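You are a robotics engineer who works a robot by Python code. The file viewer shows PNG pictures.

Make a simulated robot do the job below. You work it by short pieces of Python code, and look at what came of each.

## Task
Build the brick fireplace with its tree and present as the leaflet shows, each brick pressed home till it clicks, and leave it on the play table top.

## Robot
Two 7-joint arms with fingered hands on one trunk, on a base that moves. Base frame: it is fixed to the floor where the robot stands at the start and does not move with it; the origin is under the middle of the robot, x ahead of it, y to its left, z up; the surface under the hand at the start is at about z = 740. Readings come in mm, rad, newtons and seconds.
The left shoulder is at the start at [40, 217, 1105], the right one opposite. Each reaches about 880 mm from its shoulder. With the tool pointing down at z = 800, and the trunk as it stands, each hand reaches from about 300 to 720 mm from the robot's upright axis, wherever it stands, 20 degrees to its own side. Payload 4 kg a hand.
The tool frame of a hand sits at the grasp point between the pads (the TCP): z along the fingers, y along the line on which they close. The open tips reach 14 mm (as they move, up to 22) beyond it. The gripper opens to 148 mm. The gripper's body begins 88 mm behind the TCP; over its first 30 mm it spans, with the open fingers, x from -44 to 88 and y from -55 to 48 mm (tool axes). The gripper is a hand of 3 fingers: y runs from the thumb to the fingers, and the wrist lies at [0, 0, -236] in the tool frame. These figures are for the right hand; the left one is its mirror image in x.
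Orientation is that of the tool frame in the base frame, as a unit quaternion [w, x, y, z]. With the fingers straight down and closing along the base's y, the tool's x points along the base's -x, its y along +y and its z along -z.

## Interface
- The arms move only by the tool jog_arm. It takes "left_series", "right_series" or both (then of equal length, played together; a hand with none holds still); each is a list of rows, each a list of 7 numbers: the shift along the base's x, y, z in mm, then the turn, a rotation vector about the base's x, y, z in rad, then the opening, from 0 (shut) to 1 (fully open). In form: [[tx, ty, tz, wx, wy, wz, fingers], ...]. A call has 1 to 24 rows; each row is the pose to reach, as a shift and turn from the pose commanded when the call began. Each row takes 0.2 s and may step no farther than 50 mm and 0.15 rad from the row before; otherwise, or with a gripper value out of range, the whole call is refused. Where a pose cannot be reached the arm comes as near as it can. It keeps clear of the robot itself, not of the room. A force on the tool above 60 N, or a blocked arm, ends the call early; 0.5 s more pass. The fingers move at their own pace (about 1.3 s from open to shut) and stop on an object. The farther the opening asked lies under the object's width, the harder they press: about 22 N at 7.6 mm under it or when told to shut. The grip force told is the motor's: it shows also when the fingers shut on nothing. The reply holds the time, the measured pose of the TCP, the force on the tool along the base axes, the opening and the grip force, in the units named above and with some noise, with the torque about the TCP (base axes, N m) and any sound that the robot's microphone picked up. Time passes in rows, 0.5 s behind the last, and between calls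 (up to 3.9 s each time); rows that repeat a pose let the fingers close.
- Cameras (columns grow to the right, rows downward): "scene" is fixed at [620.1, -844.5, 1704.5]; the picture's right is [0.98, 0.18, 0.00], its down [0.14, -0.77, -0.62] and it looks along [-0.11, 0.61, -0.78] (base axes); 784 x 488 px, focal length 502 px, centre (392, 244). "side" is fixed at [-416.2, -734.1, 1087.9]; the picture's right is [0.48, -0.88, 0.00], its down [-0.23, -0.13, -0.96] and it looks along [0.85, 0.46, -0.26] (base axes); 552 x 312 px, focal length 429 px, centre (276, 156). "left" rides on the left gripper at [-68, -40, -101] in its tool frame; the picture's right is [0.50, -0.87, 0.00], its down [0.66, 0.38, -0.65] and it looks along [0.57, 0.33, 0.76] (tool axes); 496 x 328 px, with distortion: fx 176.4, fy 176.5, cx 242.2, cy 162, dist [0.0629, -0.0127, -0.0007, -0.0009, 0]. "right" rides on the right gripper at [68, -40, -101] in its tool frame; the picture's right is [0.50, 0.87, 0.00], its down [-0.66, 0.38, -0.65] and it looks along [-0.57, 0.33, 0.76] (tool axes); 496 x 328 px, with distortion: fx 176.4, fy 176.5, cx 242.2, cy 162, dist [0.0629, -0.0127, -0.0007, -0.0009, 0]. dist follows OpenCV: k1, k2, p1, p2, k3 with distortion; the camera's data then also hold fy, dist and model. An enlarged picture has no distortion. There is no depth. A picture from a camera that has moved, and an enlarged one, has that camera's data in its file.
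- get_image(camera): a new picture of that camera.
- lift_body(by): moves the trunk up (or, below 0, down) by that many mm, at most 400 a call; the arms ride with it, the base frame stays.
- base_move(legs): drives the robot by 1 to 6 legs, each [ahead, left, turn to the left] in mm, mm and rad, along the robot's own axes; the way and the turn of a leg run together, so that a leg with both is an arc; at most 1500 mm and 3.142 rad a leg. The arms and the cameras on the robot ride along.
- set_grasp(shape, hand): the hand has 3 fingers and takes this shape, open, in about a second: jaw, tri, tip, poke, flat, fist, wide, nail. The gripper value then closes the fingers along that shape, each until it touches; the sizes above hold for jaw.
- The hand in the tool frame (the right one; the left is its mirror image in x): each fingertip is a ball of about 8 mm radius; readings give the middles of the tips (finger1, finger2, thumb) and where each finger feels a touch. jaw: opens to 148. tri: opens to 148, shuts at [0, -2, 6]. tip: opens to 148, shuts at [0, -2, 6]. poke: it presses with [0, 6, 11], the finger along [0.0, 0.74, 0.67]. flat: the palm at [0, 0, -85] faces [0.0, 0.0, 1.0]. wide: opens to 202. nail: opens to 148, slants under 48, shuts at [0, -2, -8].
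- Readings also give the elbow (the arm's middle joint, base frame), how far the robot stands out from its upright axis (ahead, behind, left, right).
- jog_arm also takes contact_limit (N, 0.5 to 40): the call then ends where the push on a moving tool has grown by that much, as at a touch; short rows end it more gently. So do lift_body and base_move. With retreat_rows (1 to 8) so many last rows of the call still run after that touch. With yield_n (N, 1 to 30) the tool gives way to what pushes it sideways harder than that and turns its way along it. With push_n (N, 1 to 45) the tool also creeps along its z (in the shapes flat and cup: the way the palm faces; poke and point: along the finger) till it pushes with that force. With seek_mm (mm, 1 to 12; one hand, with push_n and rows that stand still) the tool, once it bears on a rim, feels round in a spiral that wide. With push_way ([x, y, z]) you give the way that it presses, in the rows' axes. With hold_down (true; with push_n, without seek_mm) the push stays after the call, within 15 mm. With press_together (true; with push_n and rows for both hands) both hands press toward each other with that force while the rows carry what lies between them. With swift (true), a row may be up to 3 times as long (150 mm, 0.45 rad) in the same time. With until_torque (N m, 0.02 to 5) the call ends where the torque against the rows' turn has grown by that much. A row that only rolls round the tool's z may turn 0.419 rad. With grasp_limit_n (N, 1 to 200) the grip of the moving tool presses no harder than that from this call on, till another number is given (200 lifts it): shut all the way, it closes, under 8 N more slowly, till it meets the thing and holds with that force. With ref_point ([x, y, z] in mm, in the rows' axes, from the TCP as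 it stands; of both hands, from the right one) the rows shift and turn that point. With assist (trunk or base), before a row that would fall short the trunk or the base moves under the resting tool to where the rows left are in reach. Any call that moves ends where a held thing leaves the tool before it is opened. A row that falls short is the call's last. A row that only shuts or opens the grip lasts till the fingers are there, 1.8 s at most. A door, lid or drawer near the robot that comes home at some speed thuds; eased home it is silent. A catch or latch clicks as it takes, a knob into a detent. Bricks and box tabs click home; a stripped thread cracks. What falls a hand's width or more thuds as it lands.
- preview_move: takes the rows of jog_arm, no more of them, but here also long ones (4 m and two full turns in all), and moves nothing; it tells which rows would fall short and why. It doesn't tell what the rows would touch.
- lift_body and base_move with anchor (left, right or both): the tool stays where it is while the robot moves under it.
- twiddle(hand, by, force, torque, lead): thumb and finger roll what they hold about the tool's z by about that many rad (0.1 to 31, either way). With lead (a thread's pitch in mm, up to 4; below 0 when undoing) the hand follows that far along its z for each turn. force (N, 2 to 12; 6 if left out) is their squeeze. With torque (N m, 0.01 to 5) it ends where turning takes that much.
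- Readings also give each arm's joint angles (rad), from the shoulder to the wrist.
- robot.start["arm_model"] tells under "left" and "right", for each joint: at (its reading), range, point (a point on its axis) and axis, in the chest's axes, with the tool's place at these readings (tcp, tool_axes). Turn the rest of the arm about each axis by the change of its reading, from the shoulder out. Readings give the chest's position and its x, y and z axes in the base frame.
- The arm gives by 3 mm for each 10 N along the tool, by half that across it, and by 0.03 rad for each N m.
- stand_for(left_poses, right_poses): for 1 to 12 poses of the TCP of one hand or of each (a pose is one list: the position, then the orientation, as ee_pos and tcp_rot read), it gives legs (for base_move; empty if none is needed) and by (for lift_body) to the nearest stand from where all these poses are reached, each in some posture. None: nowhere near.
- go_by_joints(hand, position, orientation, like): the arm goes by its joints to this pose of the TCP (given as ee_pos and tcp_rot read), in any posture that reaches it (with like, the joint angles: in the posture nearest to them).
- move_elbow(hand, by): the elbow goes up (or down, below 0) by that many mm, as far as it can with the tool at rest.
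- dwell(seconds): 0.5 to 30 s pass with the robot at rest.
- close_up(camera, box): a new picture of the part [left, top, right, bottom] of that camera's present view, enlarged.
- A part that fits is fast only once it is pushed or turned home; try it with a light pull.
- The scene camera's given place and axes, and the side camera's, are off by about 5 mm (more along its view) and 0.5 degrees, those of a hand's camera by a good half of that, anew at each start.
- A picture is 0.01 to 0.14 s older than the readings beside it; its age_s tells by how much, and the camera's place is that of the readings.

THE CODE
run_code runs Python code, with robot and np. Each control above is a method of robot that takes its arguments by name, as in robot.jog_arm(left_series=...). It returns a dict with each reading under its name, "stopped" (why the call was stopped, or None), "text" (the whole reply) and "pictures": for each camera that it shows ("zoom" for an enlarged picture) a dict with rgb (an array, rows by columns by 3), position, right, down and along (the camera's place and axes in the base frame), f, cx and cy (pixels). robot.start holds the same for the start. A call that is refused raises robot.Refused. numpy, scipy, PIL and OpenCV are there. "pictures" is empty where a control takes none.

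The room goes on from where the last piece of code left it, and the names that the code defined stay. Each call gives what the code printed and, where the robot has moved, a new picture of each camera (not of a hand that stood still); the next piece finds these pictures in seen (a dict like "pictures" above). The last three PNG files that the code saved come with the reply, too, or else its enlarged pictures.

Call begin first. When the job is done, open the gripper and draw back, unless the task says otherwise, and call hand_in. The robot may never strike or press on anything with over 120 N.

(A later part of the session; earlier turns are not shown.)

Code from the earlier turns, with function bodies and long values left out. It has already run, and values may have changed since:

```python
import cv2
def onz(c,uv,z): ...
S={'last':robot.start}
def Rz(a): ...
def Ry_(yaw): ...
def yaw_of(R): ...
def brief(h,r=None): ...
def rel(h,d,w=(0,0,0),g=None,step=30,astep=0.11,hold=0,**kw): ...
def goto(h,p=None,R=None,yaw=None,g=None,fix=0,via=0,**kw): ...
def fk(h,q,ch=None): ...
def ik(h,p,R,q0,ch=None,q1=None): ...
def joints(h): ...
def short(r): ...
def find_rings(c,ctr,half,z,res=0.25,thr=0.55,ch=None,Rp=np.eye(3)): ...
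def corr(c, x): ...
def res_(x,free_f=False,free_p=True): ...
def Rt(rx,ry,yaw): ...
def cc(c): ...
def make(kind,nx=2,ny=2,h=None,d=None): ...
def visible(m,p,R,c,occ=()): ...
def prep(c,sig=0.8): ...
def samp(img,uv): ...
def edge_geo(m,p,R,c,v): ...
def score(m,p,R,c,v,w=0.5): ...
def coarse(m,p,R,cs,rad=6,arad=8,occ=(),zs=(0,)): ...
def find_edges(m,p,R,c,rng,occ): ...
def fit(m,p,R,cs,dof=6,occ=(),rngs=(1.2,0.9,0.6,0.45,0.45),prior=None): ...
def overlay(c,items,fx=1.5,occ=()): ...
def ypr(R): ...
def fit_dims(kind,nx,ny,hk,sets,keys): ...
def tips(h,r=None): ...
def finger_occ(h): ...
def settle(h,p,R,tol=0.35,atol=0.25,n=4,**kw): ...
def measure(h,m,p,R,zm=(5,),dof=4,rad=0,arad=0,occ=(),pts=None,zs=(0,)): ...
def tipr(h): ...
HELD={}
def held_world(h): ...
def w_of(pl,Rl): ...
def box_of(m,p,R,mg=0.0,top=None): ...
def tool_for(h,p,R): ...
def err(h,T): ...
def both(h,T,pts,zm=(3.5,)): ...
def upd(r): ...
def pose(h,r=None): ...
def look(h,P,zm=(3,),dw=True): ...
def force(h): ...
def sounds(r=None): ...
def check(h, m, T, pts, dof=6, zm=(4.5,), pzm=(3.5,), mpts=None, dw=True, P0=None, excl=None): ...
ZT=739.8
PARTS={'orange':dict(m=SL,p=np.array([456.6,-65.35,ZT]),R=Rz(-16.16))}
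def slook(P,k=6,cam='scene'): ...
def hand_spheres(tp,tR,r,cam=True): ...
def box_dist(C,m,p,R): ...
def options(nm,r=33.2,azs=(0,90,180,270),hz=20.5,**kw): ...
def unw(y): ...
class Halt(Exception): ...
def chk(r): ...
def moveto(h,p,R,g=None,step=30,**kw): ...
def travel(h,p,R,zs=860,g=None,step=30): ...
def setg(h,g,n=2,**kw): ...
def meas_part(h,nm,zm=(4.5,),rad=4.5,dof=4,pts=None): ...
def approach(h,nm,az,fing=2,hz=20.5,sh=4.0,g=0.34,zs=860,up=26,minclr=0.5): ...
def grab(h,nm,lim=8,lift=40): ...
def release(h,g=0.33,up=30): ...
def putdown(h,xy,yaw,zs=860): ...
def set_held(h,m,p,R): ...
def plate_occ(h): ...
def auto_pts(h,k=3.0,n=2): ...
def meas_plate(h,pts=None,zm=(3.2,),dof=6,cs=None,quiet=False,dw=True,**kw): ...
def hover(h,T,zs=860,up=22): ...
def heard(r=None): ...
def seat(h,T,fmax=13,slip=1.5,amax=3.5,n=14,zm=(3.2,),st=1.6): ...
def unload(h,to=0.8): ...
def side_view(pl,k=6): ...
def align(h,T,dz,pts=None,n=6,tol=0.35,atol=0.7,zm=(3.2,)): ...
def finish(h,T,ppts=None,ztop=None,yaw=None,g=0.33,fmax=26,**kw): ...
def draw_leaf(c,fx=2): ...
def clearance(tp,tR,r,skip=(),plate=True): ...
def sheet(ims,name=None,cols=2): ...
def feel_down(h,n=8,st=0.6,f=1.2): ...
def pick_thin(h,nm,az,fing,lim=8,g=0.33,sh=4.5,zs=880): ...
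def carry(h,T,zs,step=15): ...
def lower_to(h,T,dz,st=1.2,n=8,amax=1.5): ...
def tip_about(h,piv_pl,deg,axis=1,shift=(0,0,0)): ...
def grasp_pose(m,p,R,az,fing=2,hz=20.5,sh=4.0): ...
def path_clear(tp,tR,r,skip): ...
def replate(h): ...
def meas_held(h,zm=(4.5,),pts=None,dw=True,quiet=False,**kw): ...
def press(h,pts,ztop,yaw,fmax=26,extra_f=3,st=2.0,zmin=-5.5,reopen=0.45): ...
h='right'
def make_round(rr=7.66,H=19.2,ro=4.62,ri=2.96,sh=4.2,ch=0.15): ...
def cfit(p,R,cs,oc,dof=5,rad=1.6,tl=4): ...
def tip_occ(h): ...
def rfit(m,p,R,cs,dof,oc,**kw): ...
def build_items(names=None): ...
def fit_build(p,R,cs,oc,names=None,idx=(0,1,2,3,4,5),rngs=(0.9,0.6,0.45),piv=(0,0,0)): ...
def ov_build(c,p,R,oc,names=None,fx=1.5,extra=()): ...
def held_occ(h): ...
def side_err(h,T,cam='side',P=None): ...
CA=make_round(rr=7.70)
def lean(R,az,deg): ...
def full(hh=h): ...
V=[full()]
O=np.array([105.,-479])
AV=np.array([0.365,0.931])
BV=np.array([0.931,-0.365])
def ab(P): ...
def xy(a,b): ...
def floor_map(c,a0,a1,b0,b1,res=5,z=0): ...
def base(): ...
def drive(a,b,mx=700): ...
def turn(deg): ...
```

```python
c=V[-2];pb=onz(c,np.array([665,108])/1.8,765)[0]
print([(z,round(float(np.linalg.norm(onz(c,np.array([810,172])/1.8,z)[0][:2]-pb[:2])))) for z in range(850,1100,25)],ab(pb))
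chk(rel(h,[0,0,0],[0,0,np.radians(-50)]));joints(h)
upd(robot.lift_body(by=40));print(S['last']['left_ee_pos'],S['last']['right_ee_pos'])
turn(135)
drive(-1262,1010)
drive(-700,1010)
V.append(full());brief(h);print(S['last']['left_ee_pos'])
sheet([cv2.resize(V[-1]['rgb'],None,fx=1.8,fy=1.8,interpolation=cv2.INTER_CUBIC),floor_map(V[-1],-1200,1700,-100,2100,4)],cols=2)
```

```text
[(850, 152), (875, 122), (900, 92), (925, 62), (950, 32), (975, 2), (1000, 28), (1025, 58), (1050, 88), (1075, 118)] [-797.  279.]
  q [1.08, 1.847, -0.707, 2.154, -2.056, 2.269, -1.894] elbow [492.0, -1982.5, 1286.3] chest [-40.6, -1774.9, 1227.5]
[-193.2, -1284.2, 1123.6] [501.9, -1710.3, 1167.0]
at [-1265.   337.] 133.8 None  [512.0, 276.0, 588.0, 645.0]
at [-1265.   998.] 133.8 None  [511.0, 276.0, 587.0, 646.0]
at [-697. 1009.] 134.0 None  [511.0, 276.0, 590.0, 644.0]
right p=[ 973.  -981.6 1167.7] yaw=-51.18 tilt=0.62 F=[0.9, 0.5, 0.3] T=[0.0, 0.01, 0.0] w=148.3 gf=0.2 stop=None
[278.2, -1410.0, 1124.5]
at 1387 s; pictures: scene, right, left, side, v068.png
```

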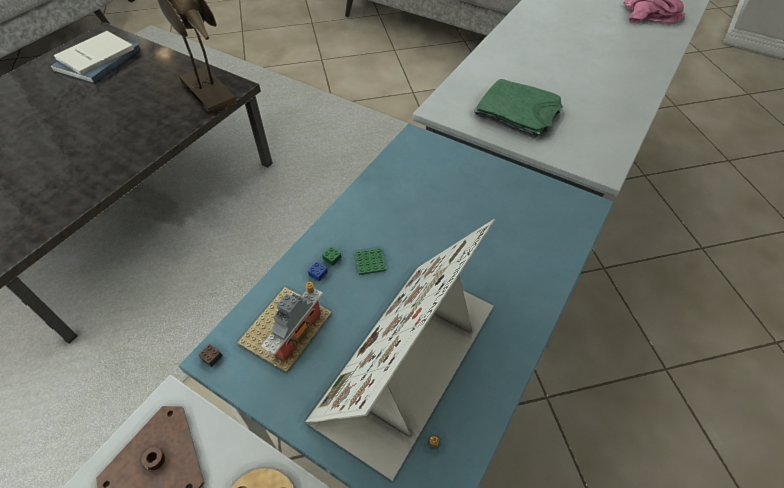

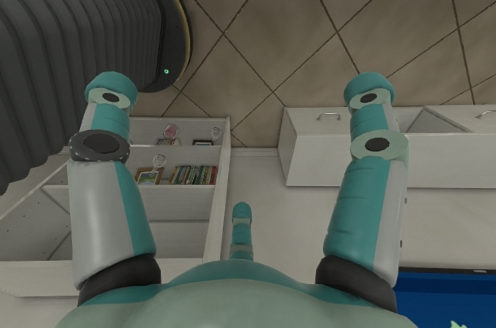

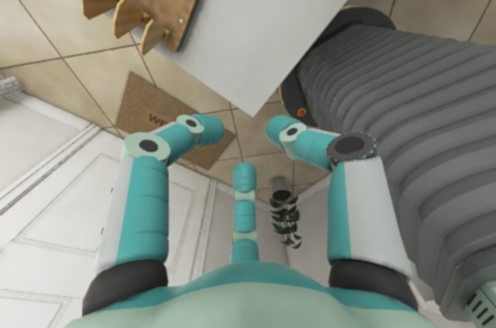

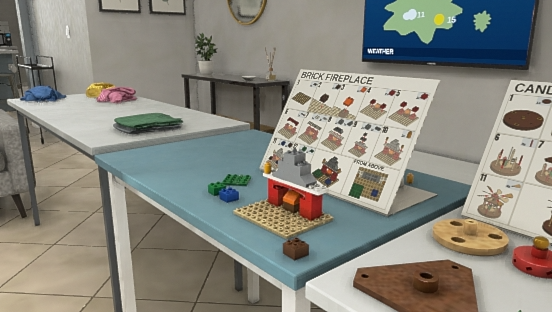

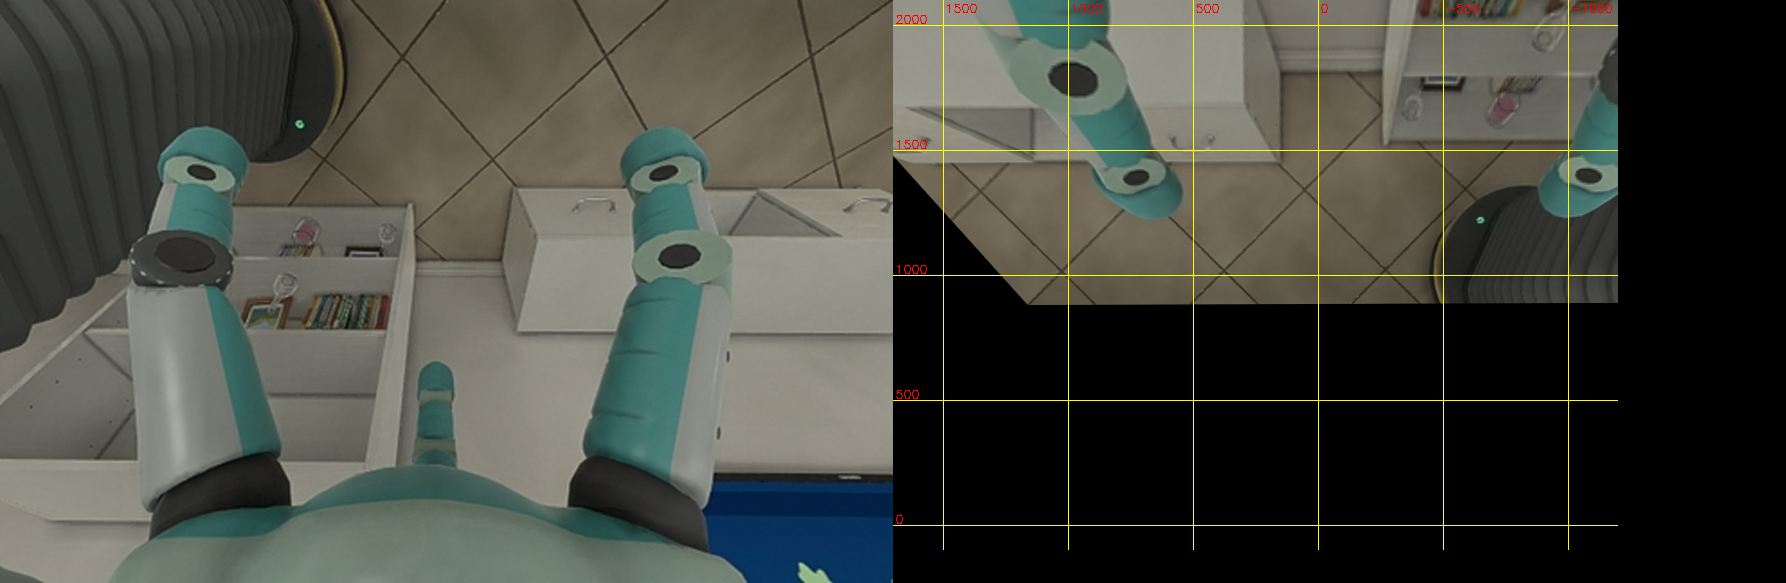

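```python
turn(158.6)
drive(-70,1030)
def unw(y):
    hd=np.degrees(base()[1]);return (y-hd+85)%360-85+hd
p0,R0=pose(h);print(ab(p0),unw(yaw_of(R0)))
moveto(h,np.r_[xy(200,640),1130],Ry_(189),step=25,g=0.4);joints(h);brief(h)
V.append(full())
sheet([cv2.resize(V[-1]['rgb'],None,fx=1.8,fy=1.8,interpolation=cv2.INTER_CUBIC)],cols=1)
```

```text
at [-699. 1010.] 158.9 None  [511.0, 276.0, 587.0, 646.0]
at [ -78. 1018.] 159.9 None  [512.0, 276.0, 586.0, 647.0]
[409. 767.] 334.70629300277074
  q [1.487, 1.047, -1.105, 2.222, -2.309, 2.45, 1.319] elbow [974.8, -351.7, 1270.8] chest [1022.4, -923.8, 1272.4]
right p=[ 775.3 -526.1 1130.5] yaw=-171.17 tilt=0.23 F=[-0.4, 0.3, -0.3] T=[0.01, 0.02, 0.02] w=58.4 gf=0.0 stop=None
at 1400 s; pictures: scene, right, left, side, v069.png
```

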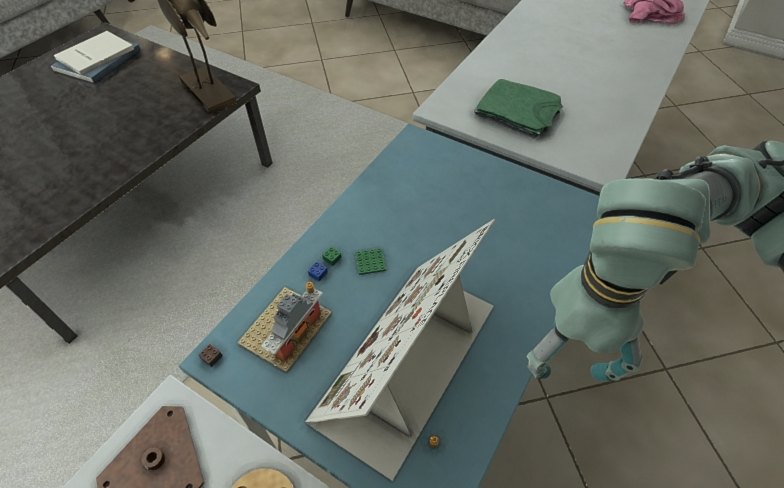

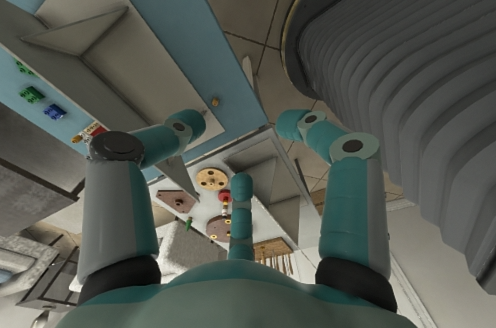

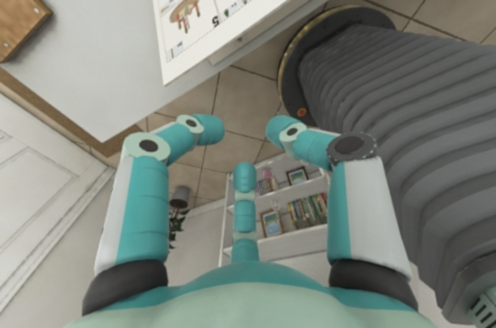

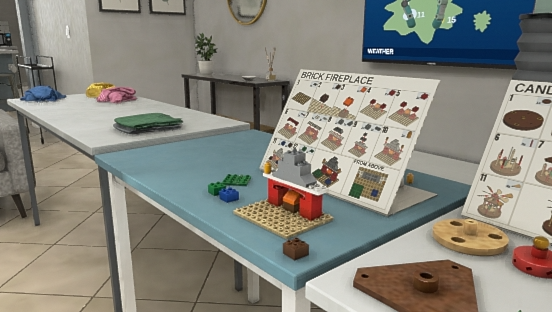

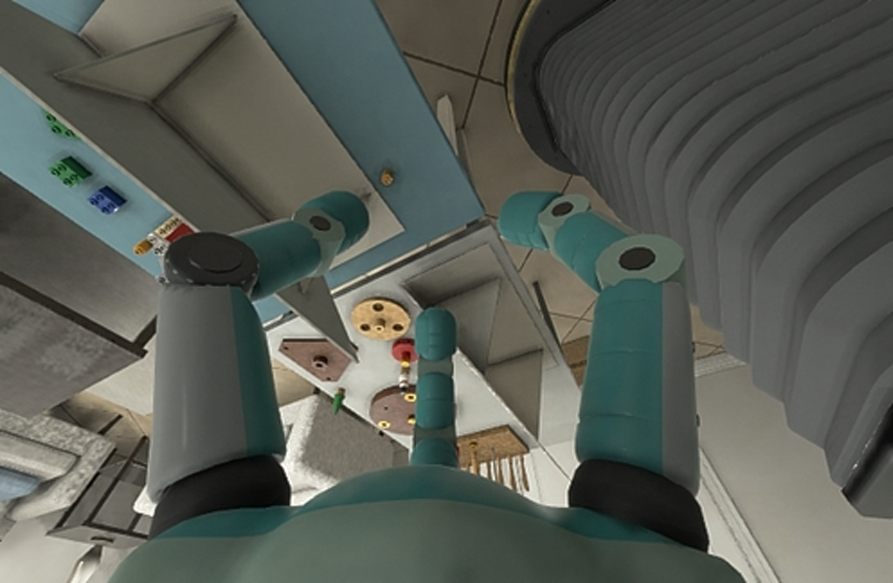

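```python
c=V[-1]
def on_a(c,uv,a):
    P0_=onz(c,uv,0)[0];C=np.array(c['position']);t=(a-(C[:2]-O)@AV)/((P0_-C)[:2]@AV);P=C+t*(P0_-C);return np.r_[ab(P),round(P[2])]
print('foot L',ab(onz(c,np.array([235,17])/1.8,743)),'apex L',on_a(c,np.array([57,77])/1.8,380),'candle',onz(c,np.array([387,178])/1.8,750))
def stand_pts():
    P=[]
    for a in np.arange(42,468,8):
        for s in np.linspace(0,1,40): P.append(np.r_[xy(a,293+s*155),743+s*264])
    for a in (127,380):
        for s in np.linspace(0,1,40): P.append(np.r_[xy(a,476-s*(476-400)),743+s*(935-743)])
    return np.array(P)
SP=stand_pts()
def seg_d(P,A,B):
    t=np.clip((P-A)@(B-A)/((B-A)@(B-A)),0,1);return np.linalg.norm(P-A-t[:,None]*(B-A),axis=1).min()
def arm_clear(tp,tR,el,r=26):
    w=tp-236*tR[:,2];C,Rr=hand_spheres(tp,tR,r)
    dh=min(np.linalg.norm(SP-c_,axis=1).min()-r_ for c_,r_ in zip(C,Rr))
    return dict(hand=round(dh),body=round(seg_d(SP,tp-88*tR[:,2],w)-50),fore=round(seg_d(SP,w,np.array(el))-52))
q=PARTS['candle_b'];Rg=lean(Ry_(189),159,5.5)
qq=np.array(S['last'][h+'_joint angles'])
for P in (np.r_[xy(150,600),950],np.r_[xy(140,560),850],np.r_[q['p'][:2],790],np.r_[q['p'][:2],761]):
    qq,e=ik(h,P,Rg,qq);el=fk(h,qq)[2][3];print(ab(P),P[2],qq.round(2),round(e,4),ab(el),el[2].round(),arm_clear(P,Rg,el))
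```

```text
foot L [374. 474.] apex L [380. 400. 928.] candle [[ 635.47  -542.838  750.   ]]
[150. 600.] 950.0 [ 1.03  0.91 -1.18  2.13 -2.63  2.02  1.52] 0.0001 [393. 759.] 1161.0 {'hand': 119, 'body': 113, 'fore': 197}
[140. 560.] 850.0 [ 0.88  0.78 -1.21  1.84 -2.7   1.8   1.48] 0.0 [359. 755.] 1107.0 {'hand': 87, 'body': 77, 'fore': 104}
[136. 518.] 790.0 [ 0.83  0.65 -1.2   1.53 -2.69  1.64  1.4 ] 0.0 [321. 743.] 1078.0 {'hand': 35, 'body': 41, 'fore': 43}
[136. 518.] 761.0 [ 0.79  0.62 -1.2   1.45 -2.7   1.57  1.39] 0.0 [312. 747.] 1064.0 {'hand': 25, 'body': 36, 'fore': 41}
at 1400 s; pictures: none, as the robot has not moved
```

```python
def ac():
    tp,tR=pose(h);print('  clear',arm_clear(tp,tR,S['last'][h+'_elbow']),'left z',S['last']['left_ee_pos'][2])
chk(goto(h,np.r_[xy(150,600),950],R=Rg,g=0.24,step=20));joints(h);ac()
chk(goto(h,np.r_[xy(140,560),850],R=Rg,step=12));joints(h);ac()
q['p']=np.array([635.5,-541.5,ZT]);q['R']=np.eye(3)
chk(goto(h,np.r_[xy(138,530),805],R=Rg,step=6,contact_limit=4));joints(h);ac()
cs=look(h,[q['p']+[0,0,12]],(6,))
p,R,info=cfit(q['p'],q['R'],cs,finger_occ(h),'t',rad=3);print(p,info)
sheet([overlay(cs[0],[(CA,p,R)],1.5),slook([600,-560,900],2.5,'side')['rgb']],cols=2)
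```

```text
q [1.047, 0.897, -1.203, 2.169, -2.646, 2.054, 1.559] elbow [947.2, -380.8, 1156.4] chest [1021.2, -922.4, 1272.3]
  clear {'hand': 118, 'body': 112, 'fore': 195} left z 1123.5
  q [0.911, 0.787, -1.264, 1.895, -2.712, 1.803, 1.543] elbow [933.6, -408.2, 1111.5] chest [1021.2, -922.5, 1271.9]
  clear {'hand': 86, 'body': 77, 'fore': 105} left z 1123.6
  q [0.862, 0.705, -1.25, 1.681, -2.697, 1.684, 1.485] elbow [918.3, -427.9, 1089.6] chest [1021.1, -922.5, 1271.9]
  clear {'hand': 52, 'body': 51, 'fore': 58} left z 1123.6
[ 635.353 -540.254  739.408] {'inl': 0.98, 'mad': 0.069, 'n': 157}
at 1408 s; pictures: scene, right, side, v070.png
```

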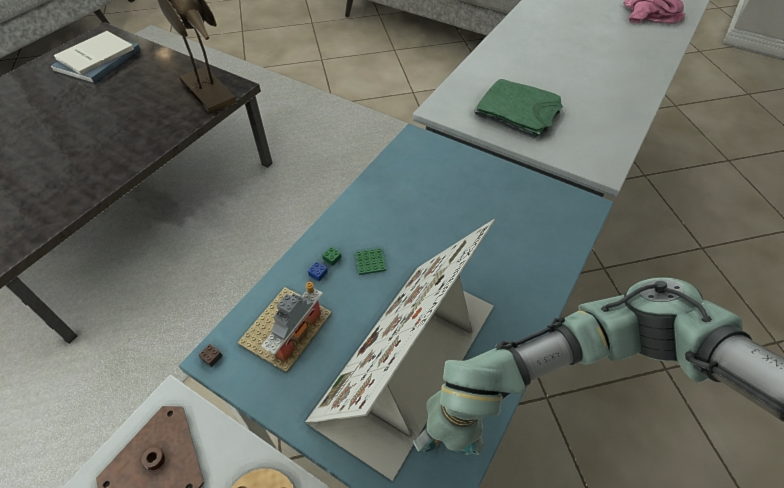

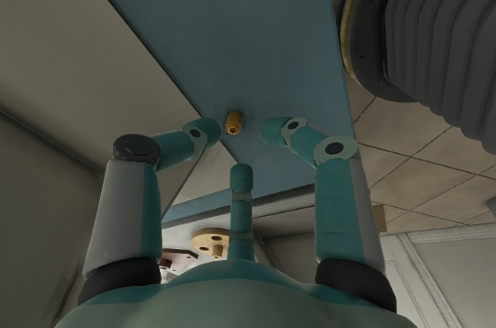

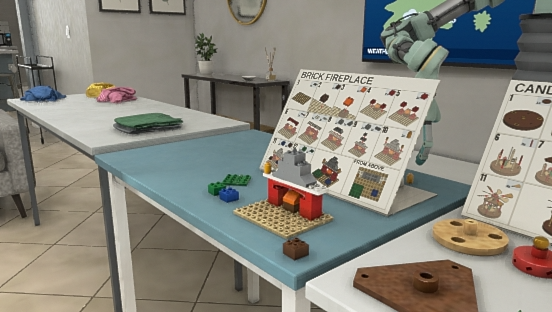

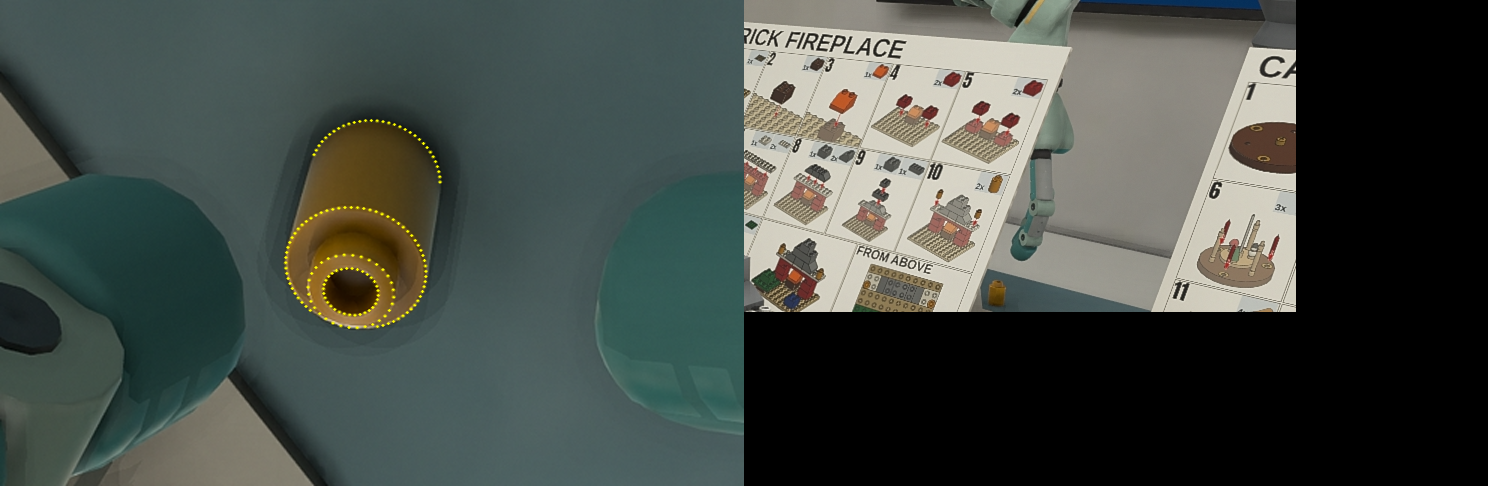

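```python
q['p']=p;Rg=lean(Ry_(189),159,4.5)
gp=lambda:q['p']+[0,0,15]-6*Rg[:,2]
setg(h,0.23,2)
chk(goto(h,gp()+[0,0,28],R=Rg,step=4,contact_limit=4));ac()
for dz in (28,4,0,0,0):
    cs=look(h,[q['p']+[0,0,12]],(6,));p,R,info=cfit(q['p'],q['R'],cs,finger_occ(h),'t');q['p']=p
    d=gp()+[0,0,dz]-pose(h)[0];print(p,info,'d',d,force(h))
    if info['inl']<0.8: raise Halt('fit')
    if dz==0 and np.abs(d).max()<0.6: break
    chk(rel(h,d,step=3,hold=1,contact_limit=3))
ac();brief(h)
sheet([overlay(cs[0],[(CA,p,R)],1.5),slook(p,6,'side')['rgb'],slook([600,-540,900],3,'scene')['rgb']],cols=2)
```

```text
clear {'hand': 33, 'body': 38, 'fore': 39} left z 1123.5
[ 633.809 -541.473  739.206] {'inl': 0.96, 'mad': 0.082, 'n': 156} d [-1.628 -2.576 -0.549] [0.1  0.11 0.1 ]
[ 635.316 -540.125  739.783] {'inl': 0.97, 'mad': 0.074, 'n': 156} d [ -0.435  -0.34  -23.3  ] [-0.12  0.1  -0.04]
[ 634.075 -541.606  738.9  ] {'inl': 0.94, 'mad': 0.078, 'n': 152} d [ 0.594  1.213 -4.744] [ 0.   -0.02  0.38]
[ 633.836 -541.019  739.258] {'inl': 0.97, 'mad': 0.077, 'n': 152} d [ 0.157 -0.802  0.189] [ 0.06 -0.04 -0.15]
[ 634.045 -541.781  739.593] {'inl': 0.97, 'mad': 0.077, 'n': 152} d [0.026 0.116 0.586] [ 0.18  0.23 -0.03]
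  clear {'hand': 24, 'body': 33, 'fore': 37} left z 1123.5
right p=[ 635.6 -541.6  758.1] yaw=-170.70 tilt=4.61 F=[0.2, -0.1, 1.3] T=[0.03, -0.01, 0.0] w=34.8 gf=0.1 stop=None
at 1417 s; pictures: scene, right, side, v071.png
```

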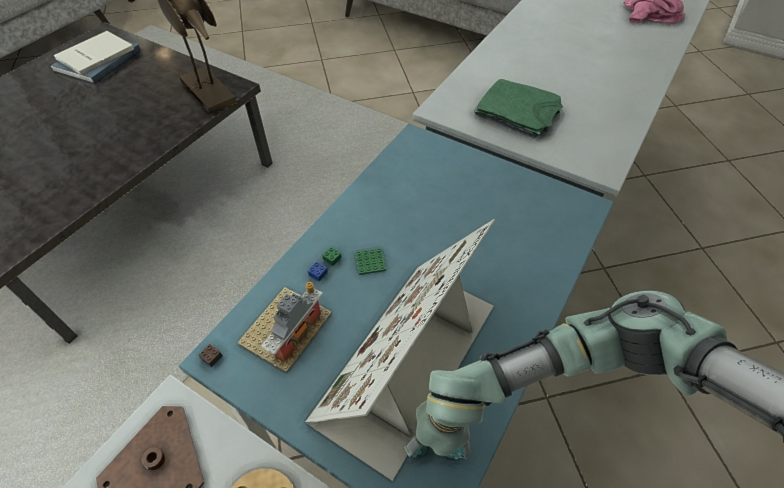

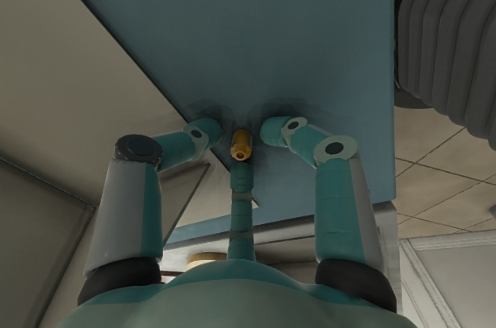

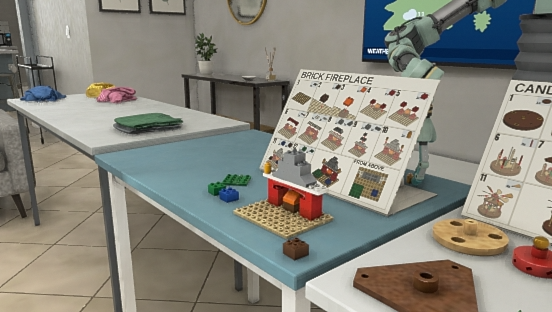

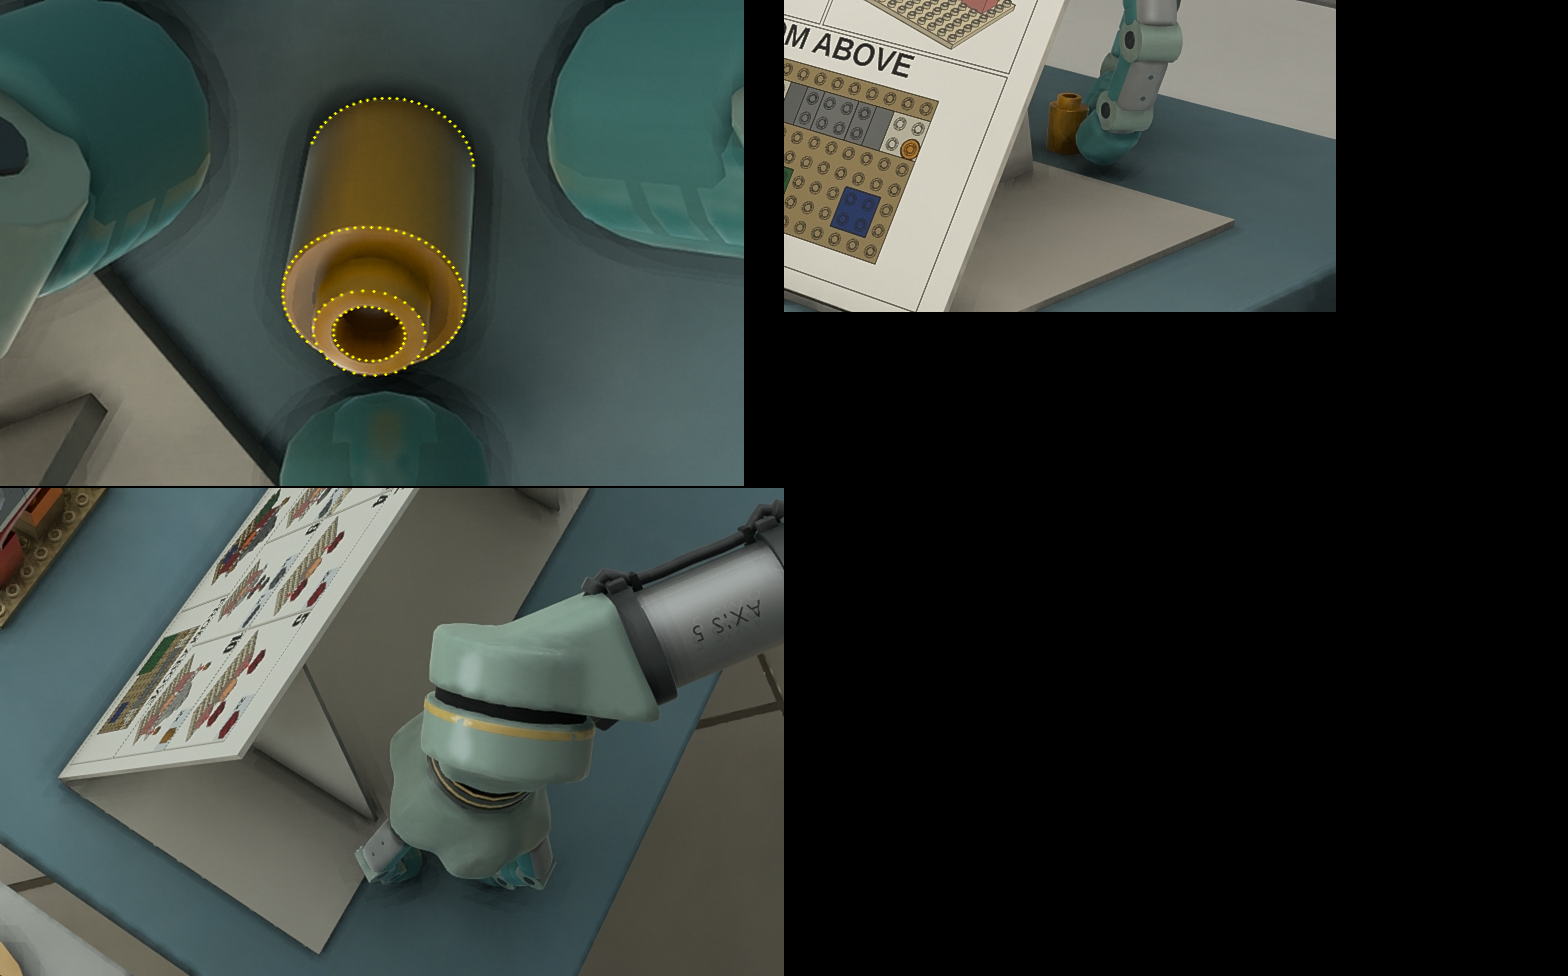

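```python
rel(h,[0,0,0.7],hold=1)
set_held(h,CA,q['p'],np.eye(3));HELD[h]['nm']='candle_b'
r=setg(h,0,3,grasp_limit_n=7);r=upd(robot.dwell(seconds=1.0));brief(h);tipr(h)
meas_held(h);ov=S['ov']
chk(rel(h,np.r_[BV*2,20],step=4,contact_limit=4));meas_held(h);ov+=S['ov'];brief(h)
assert S['info']['inl']>0.8 and S['last'][h+'_grip_width']>8
PARTS.pop('candle_b')
chk(goto(h,np.r_[xy(140,560),830],step=8));meas_held(h);ov+=S['ov']
sheet(ov+[slook(pose(h)[0],6,'side')['rgb']],cols=2)
```

```text
right p=[ 634.5 -541.3  759.9] yaw=-170.70 tilt=4.61 F=[0.9, 0.3, 0.6] T=[0.01, -0.02, -0.02] w=12.6 gf=7.0 stop=None | right_touch: [[7.3, 5.1, 6.4], [-7.1, 5.4, 5.0], [0.8, -5.8, 5.0]]
  tips r [14.152 13.844 11.702] az [ 29.644 147.688 -89.021] z [6.7 5.4 4.6]
held in tool [ 0.339  1.795 19.523] moved [-0.558  0.748 -0.644] turned [ 0.758 -1.193  0.014] world [ 632.613 -542.32   740.77 ] [ 0.037  1.377 -0.613] {'inl': 0.98, 'mad': 0.048, 'n': 114}
held in tool [ 0.398  1.815 19.554] moved [0.059 0.02  0.031] turned [ 0.103 -0.21  -0.038] world [ 635.179 -543.623  760.91 ] [ 0.123  1.617 -0.614] {'inl': 1.0, 'mad': 0.044, 'n': 112}
right p=[ 637.5 -541.3  779.7] yaw=-170.70 tilt=4.61 F=[0.1, 0.3, 0.0] T=[-0.02, -0.03, 0.0] w=12.6 gf=6.4 stop=None | right_touch: [[7.2, 4.9, 6.2], [-6.7, 4.7, 4.9], [0.1, -6.2, 5.3]]
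held in tool [-0.18   1.916 19.422] moved [-0.578  0.1   -0.132] turned [-1.62  -2.007  0.162] world [ 676.51  -554.895  810.182] [0.12  3.295 1.257] {'inl': 0.98, 'mad': 0.043, 'n': 113}
at 1426 s; pictures: scene, right, side, v072.png
```

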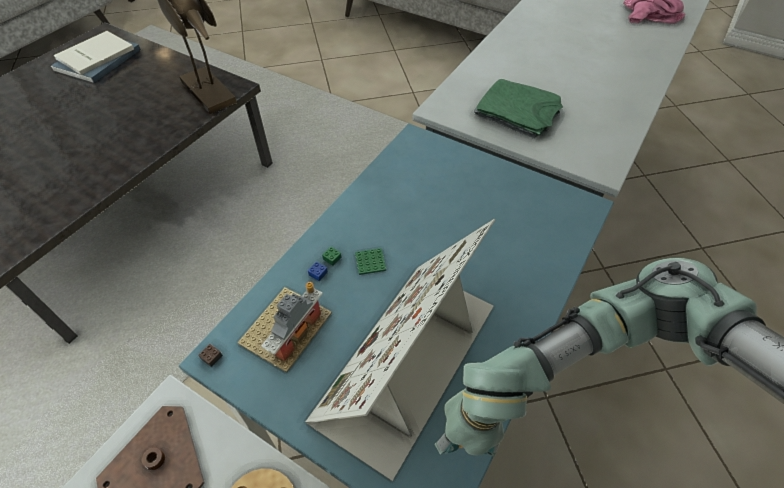

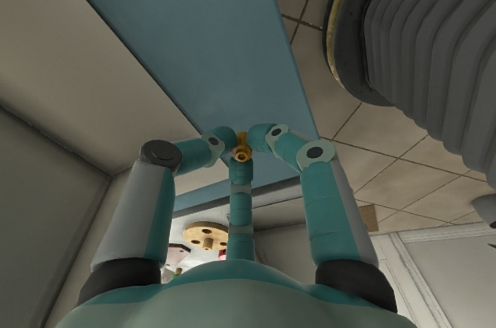

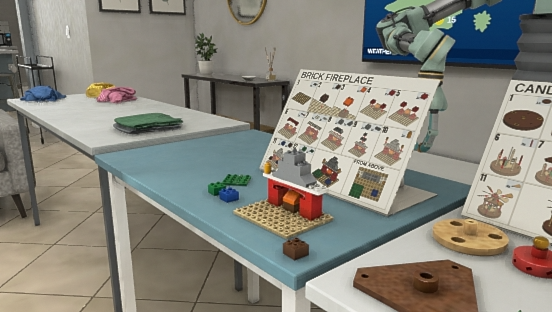

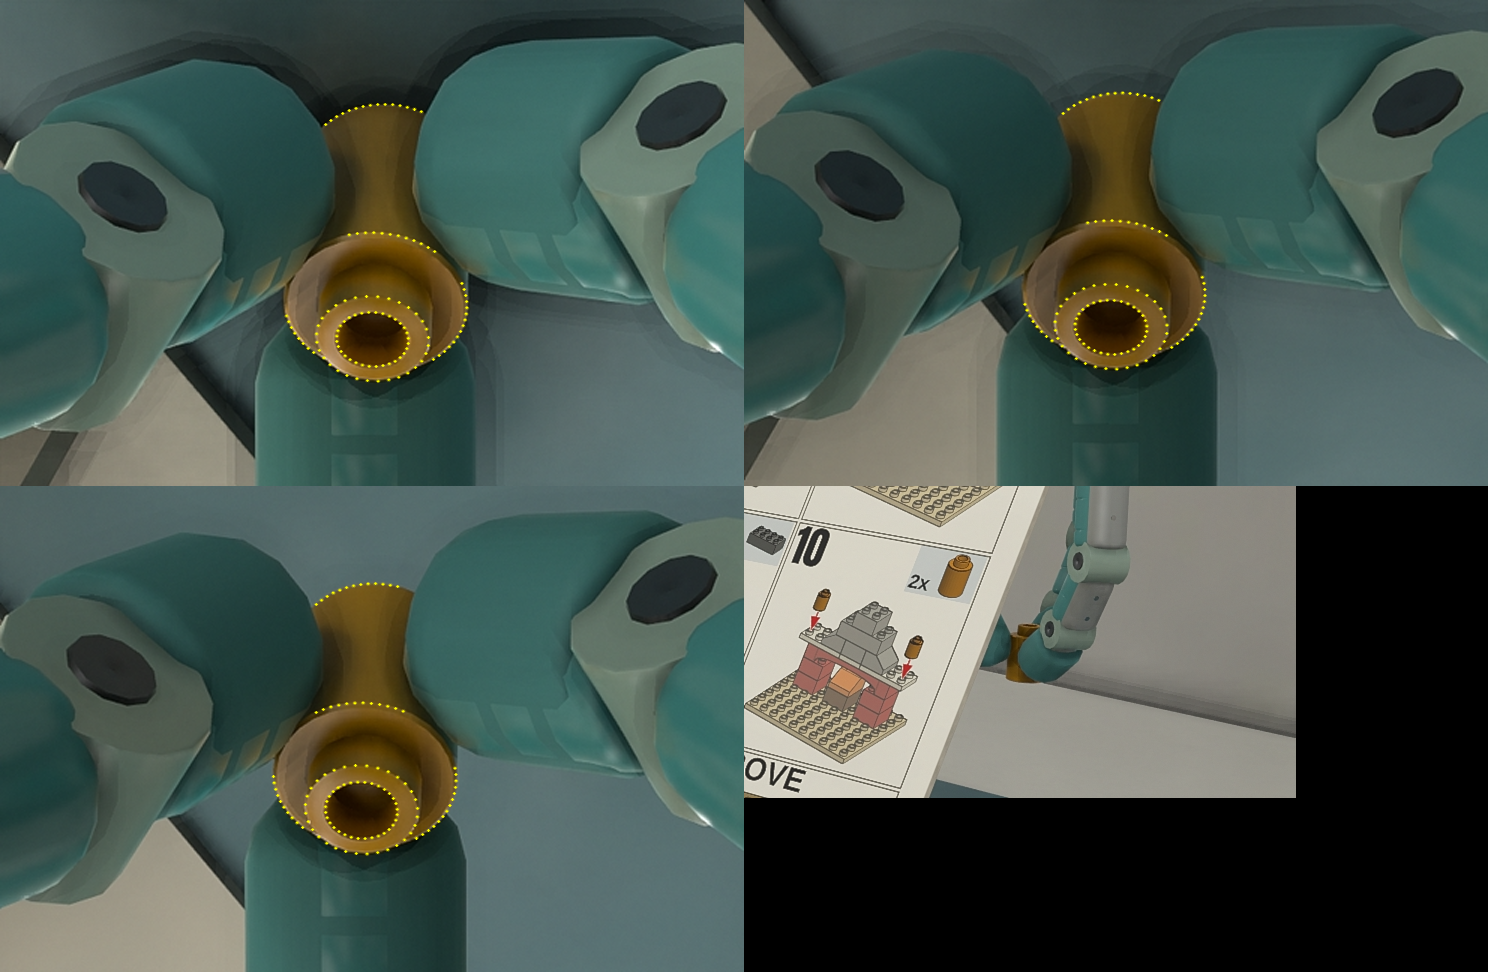

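```python
chk(goto(h,np.r_[xy(170,575),950],step=12));ac()
chk(goto(h,np.r_[xy(190,570),1140],R=Ry_(189),step=15));joints(h)
for i in range(3):
    meas_held(h);upd(robot.dwell(seconds=8))
meas_held(h);brief(h);print(S['last']['stands out'],S['last']['left_ee_pos'])
```

```text
clear {'hand': 93, 'body': 88, 'fore': 180} left z 1123.6
  q [1.627, 0.937, -1.295, 1.955, -2.3, 2.354, 1.229] elbow [933.5, -368.0, 1292.7] chest [1021.1, -923.6, 1272.1]
held in tool [-0.01   2.069 19.562] moved [0.171 0.153 0.14 ] turned [1.066 0.618 0.003] world [ 705.919 -513.723 1119.327] [-0.458 -1.426  1.608] {'inl': 0.97, 'mad': 0.042, 'n': 114}
held in tool [ 0.168  2.204 19.444] moved [ 0.178  0.135 -0.118] turned [-0.618  1.138 -0.016] world [ 706.126 -513.853 1119.349] [-0.441 -2.642  2.041] {'inl': 1.0, 'mad': 0.038, 'n': 108}
held in tool [-0.061  2.129 19.773] moved [-0.23  -0.075  0.329] turned [ 1.45  -1.337  0.012] world [ 705.882 -513.812 1119.022] [-0.448 -1.094  0.818] {'inl': 0.97, 'mad': 0.039, 'n': 111}
held in tool [ 0.184  2.23  19.604] moved [ 0.245  0.101 -0.169] turned [-1.853  1.072 -0.041] world [ 706.146 -513.876 1119.188] [-0.406 -2.444  2.479] {'inl': 0.98, 'mad': 0.043, 'n': 115}
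right p=[ 705.7 -510.9 1138. ] yaw=-171.05 tilt=0.23 F=[-0.2, 0.0, 0.0] T=[-0.01, 0.0, 0.01] w=12.6 gf=5.1 stop=None | right_touch: [[7.3, 3.7, 6.1], [-7.1, 4.9, 5.5], [-0.9, -5.5, 5.4]]
[512.0, 276.0, 589.0, 566.0] [530.9, -1068.1, 1123.6]
at 1458 s; pictures: scene, right, side, 3795_zoom.png, 3799_zoom.png, 3803_zoom.png
```

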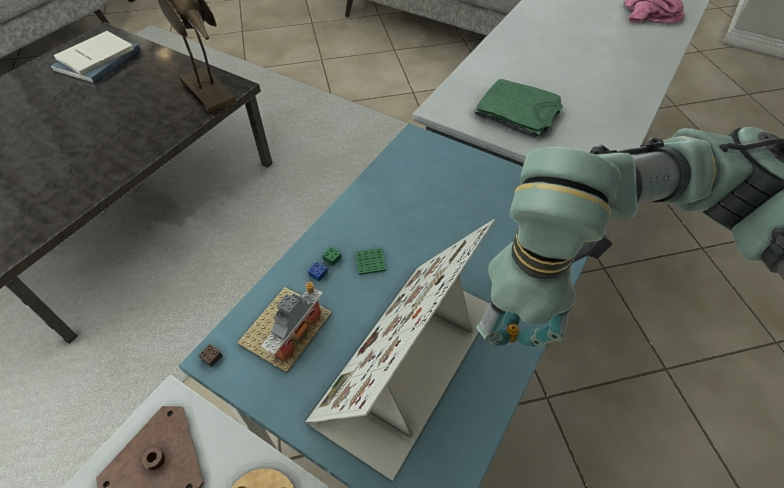

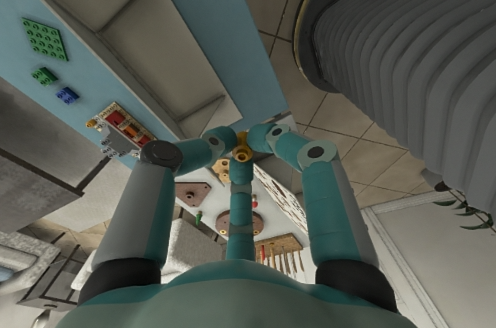

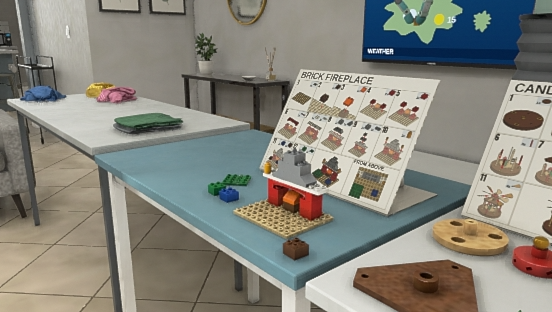

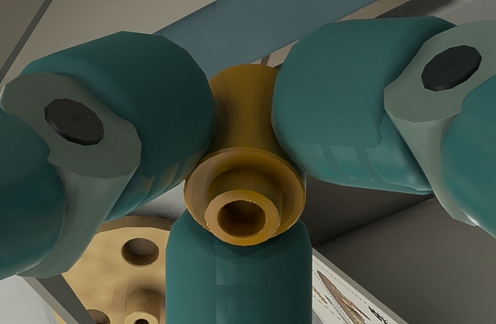

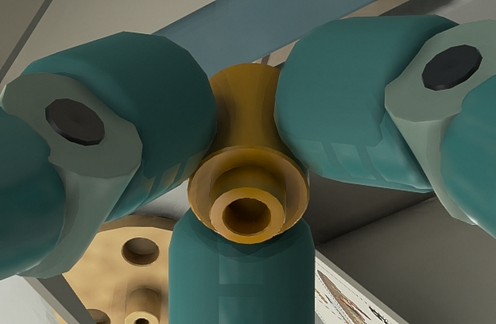

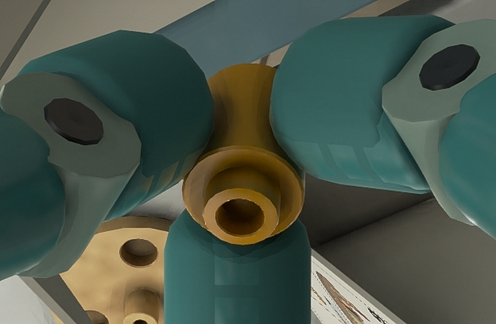

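```python
def okheld():
    r=S['last'];assert r[h+'_grip_width']>8,'lost';print('   w',r[h+'_grip_width'],'z',r['right_ee_pos'][2],r['left_ee_pos'][2])
drive(-700,1015);okheld()
turn(135);okheld()
drive(-1262,1010);okheld()
drive(-1262,330);okheld()
turn(68.6);okheld()
meas_held(h)
drive(-1258,-420);okheld()
```

```text
at [-700. 1021.] 159.9 None  [512.0, 276.0, 587.0, 568.0]
   w 12.2 z 1138.6 1124.5
at [-699. 1023.] 134.6 None  [512.0, 276.0, 590.0, 565.0]
   w 12.2 z 1138.3 1125.3
at [-1256.  1011.] 134.7 None  [512.0, 276.0, 589.0, 566.0]
   w 12.3 z 1137.7 1124.0
at [-1256.   327.] 134.1 None  [513.0, 276.0, 590.0, 565.0]
   w 12.4 z 1137.8 1122.8
at [-1257.   325.] 69.4 None  [512.0, 276.0, 590.0, 566.0]
   w 12.3 z 1136.9 1123.3
held in tool [-0.262  2.061 19.919] moved [-0.447 -0.169  0.316] turned [ 1.097 -0.753 -0.013] world [  366.369 -1451.072  1117.542] [-90.926   1.59    1.598] {'inl': 0.98, 'mad': 0.036, 'n': 112}
at [-1256.  -390.] 68.8 None  [512.0, 276.0, 590.0, 565.0]
at [-1258.  -422.] 68.8 None  [512.0, 276.0, 590.0, 565.0]
   w 12.5 z 1139.1 1123.8
at 1483 s; pictures: scene, right, left, side, 3812_zoom.png
```

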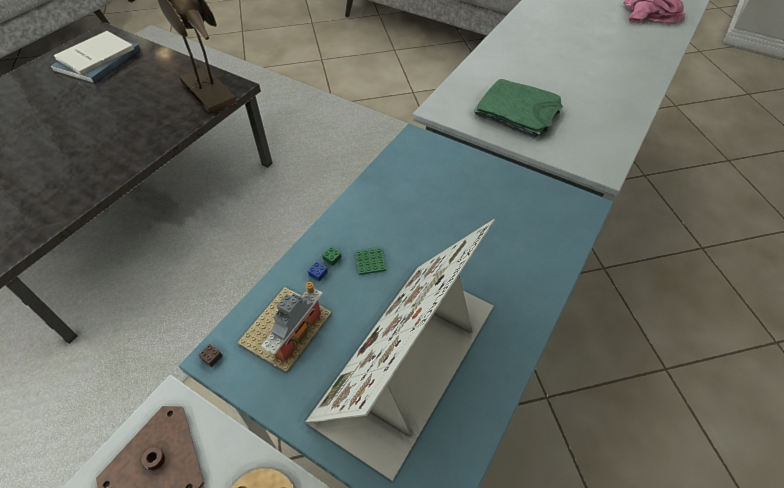

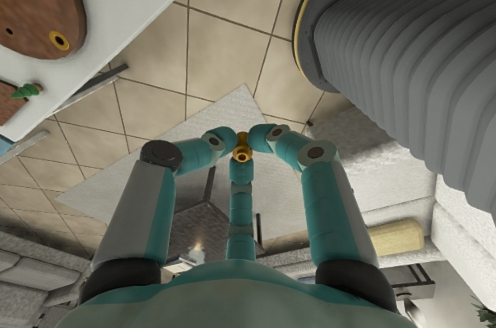

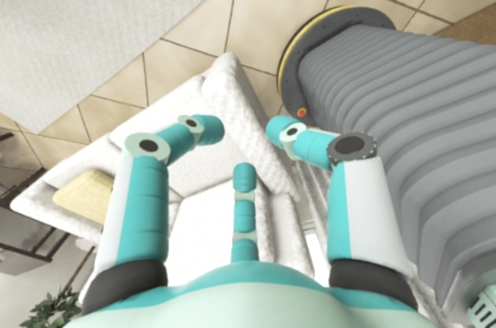

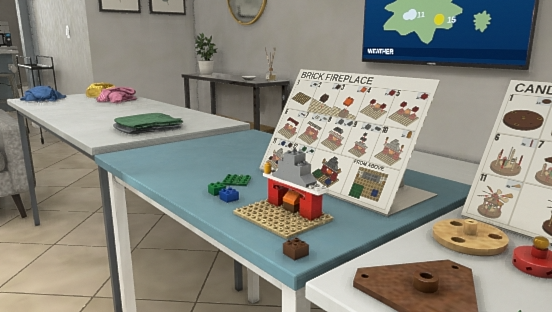

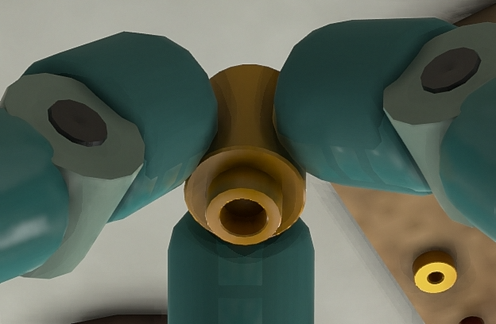

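```python
drive(-600,-435);okheld()
turn(0);okheld()
drive(380,-435);okheld()
drive(380,-360);okheld()
upd(robot.lift_body(by=-40));okheld();joints(h);meas_held(h);brief(h)
```

```text
at [-609. -439.] 68.6 None  [507.0, 277.0, 582.0, 568.0]
   w 13.1 z 1140.2 1127.0
at [-606. -439.] 1.0 None  [512.0, 276.0, 588.0, 573.0]
   w 13.6 z 1138.5 1123.6
at [  89. -424.] 0.5 None  [513.0, 275.0, 596.0, 572.0]
at [ 384. -437.] 0.2 None  [512.0, 275.0, 595.0, 574.0]
   w 13.5 z 1138.6 1123.3
at [ 381. -362.] 0.3 None  [510.0, 275.0, 596.0, 574.0]
   w 13.4 z 1138.8 1123.8
   w 13.4 z 1097.1 1082.9
  q [1.625, 0.97, -1.278, 2.037, -2.3, 2.361, 1.271] elbow [176.5, -492.4, 1255.0] chest [-72.2, 7.2, 1233.7]
held in tool [-0.284  1.891 19.818] moved [-0.021 -0.17  -0.101] turned [-1.079 -0.328  0.001] world [ 348.763 -271.811 1076.376] [-160.134    1.897   -1.31 ] {'inl': 0.98, 'mad': 0.039, 'n': 112}
right p=[ 349.7 -272.5 1096.6] yaw=29.32 tilt=1.06 F=[-0.2, 0.3, -0.4] T=[0.02, -0.01, 0.03] w=12.0 gf=4.8 stop=None | right_touch: [[7.0, 4.8, 5.3], [-6.7, 5.0, 5.0], [-0.1, -7.1, 4.6]]
at 1502 s; pictures: scene, right, left, side, 3824_zoom.png
```

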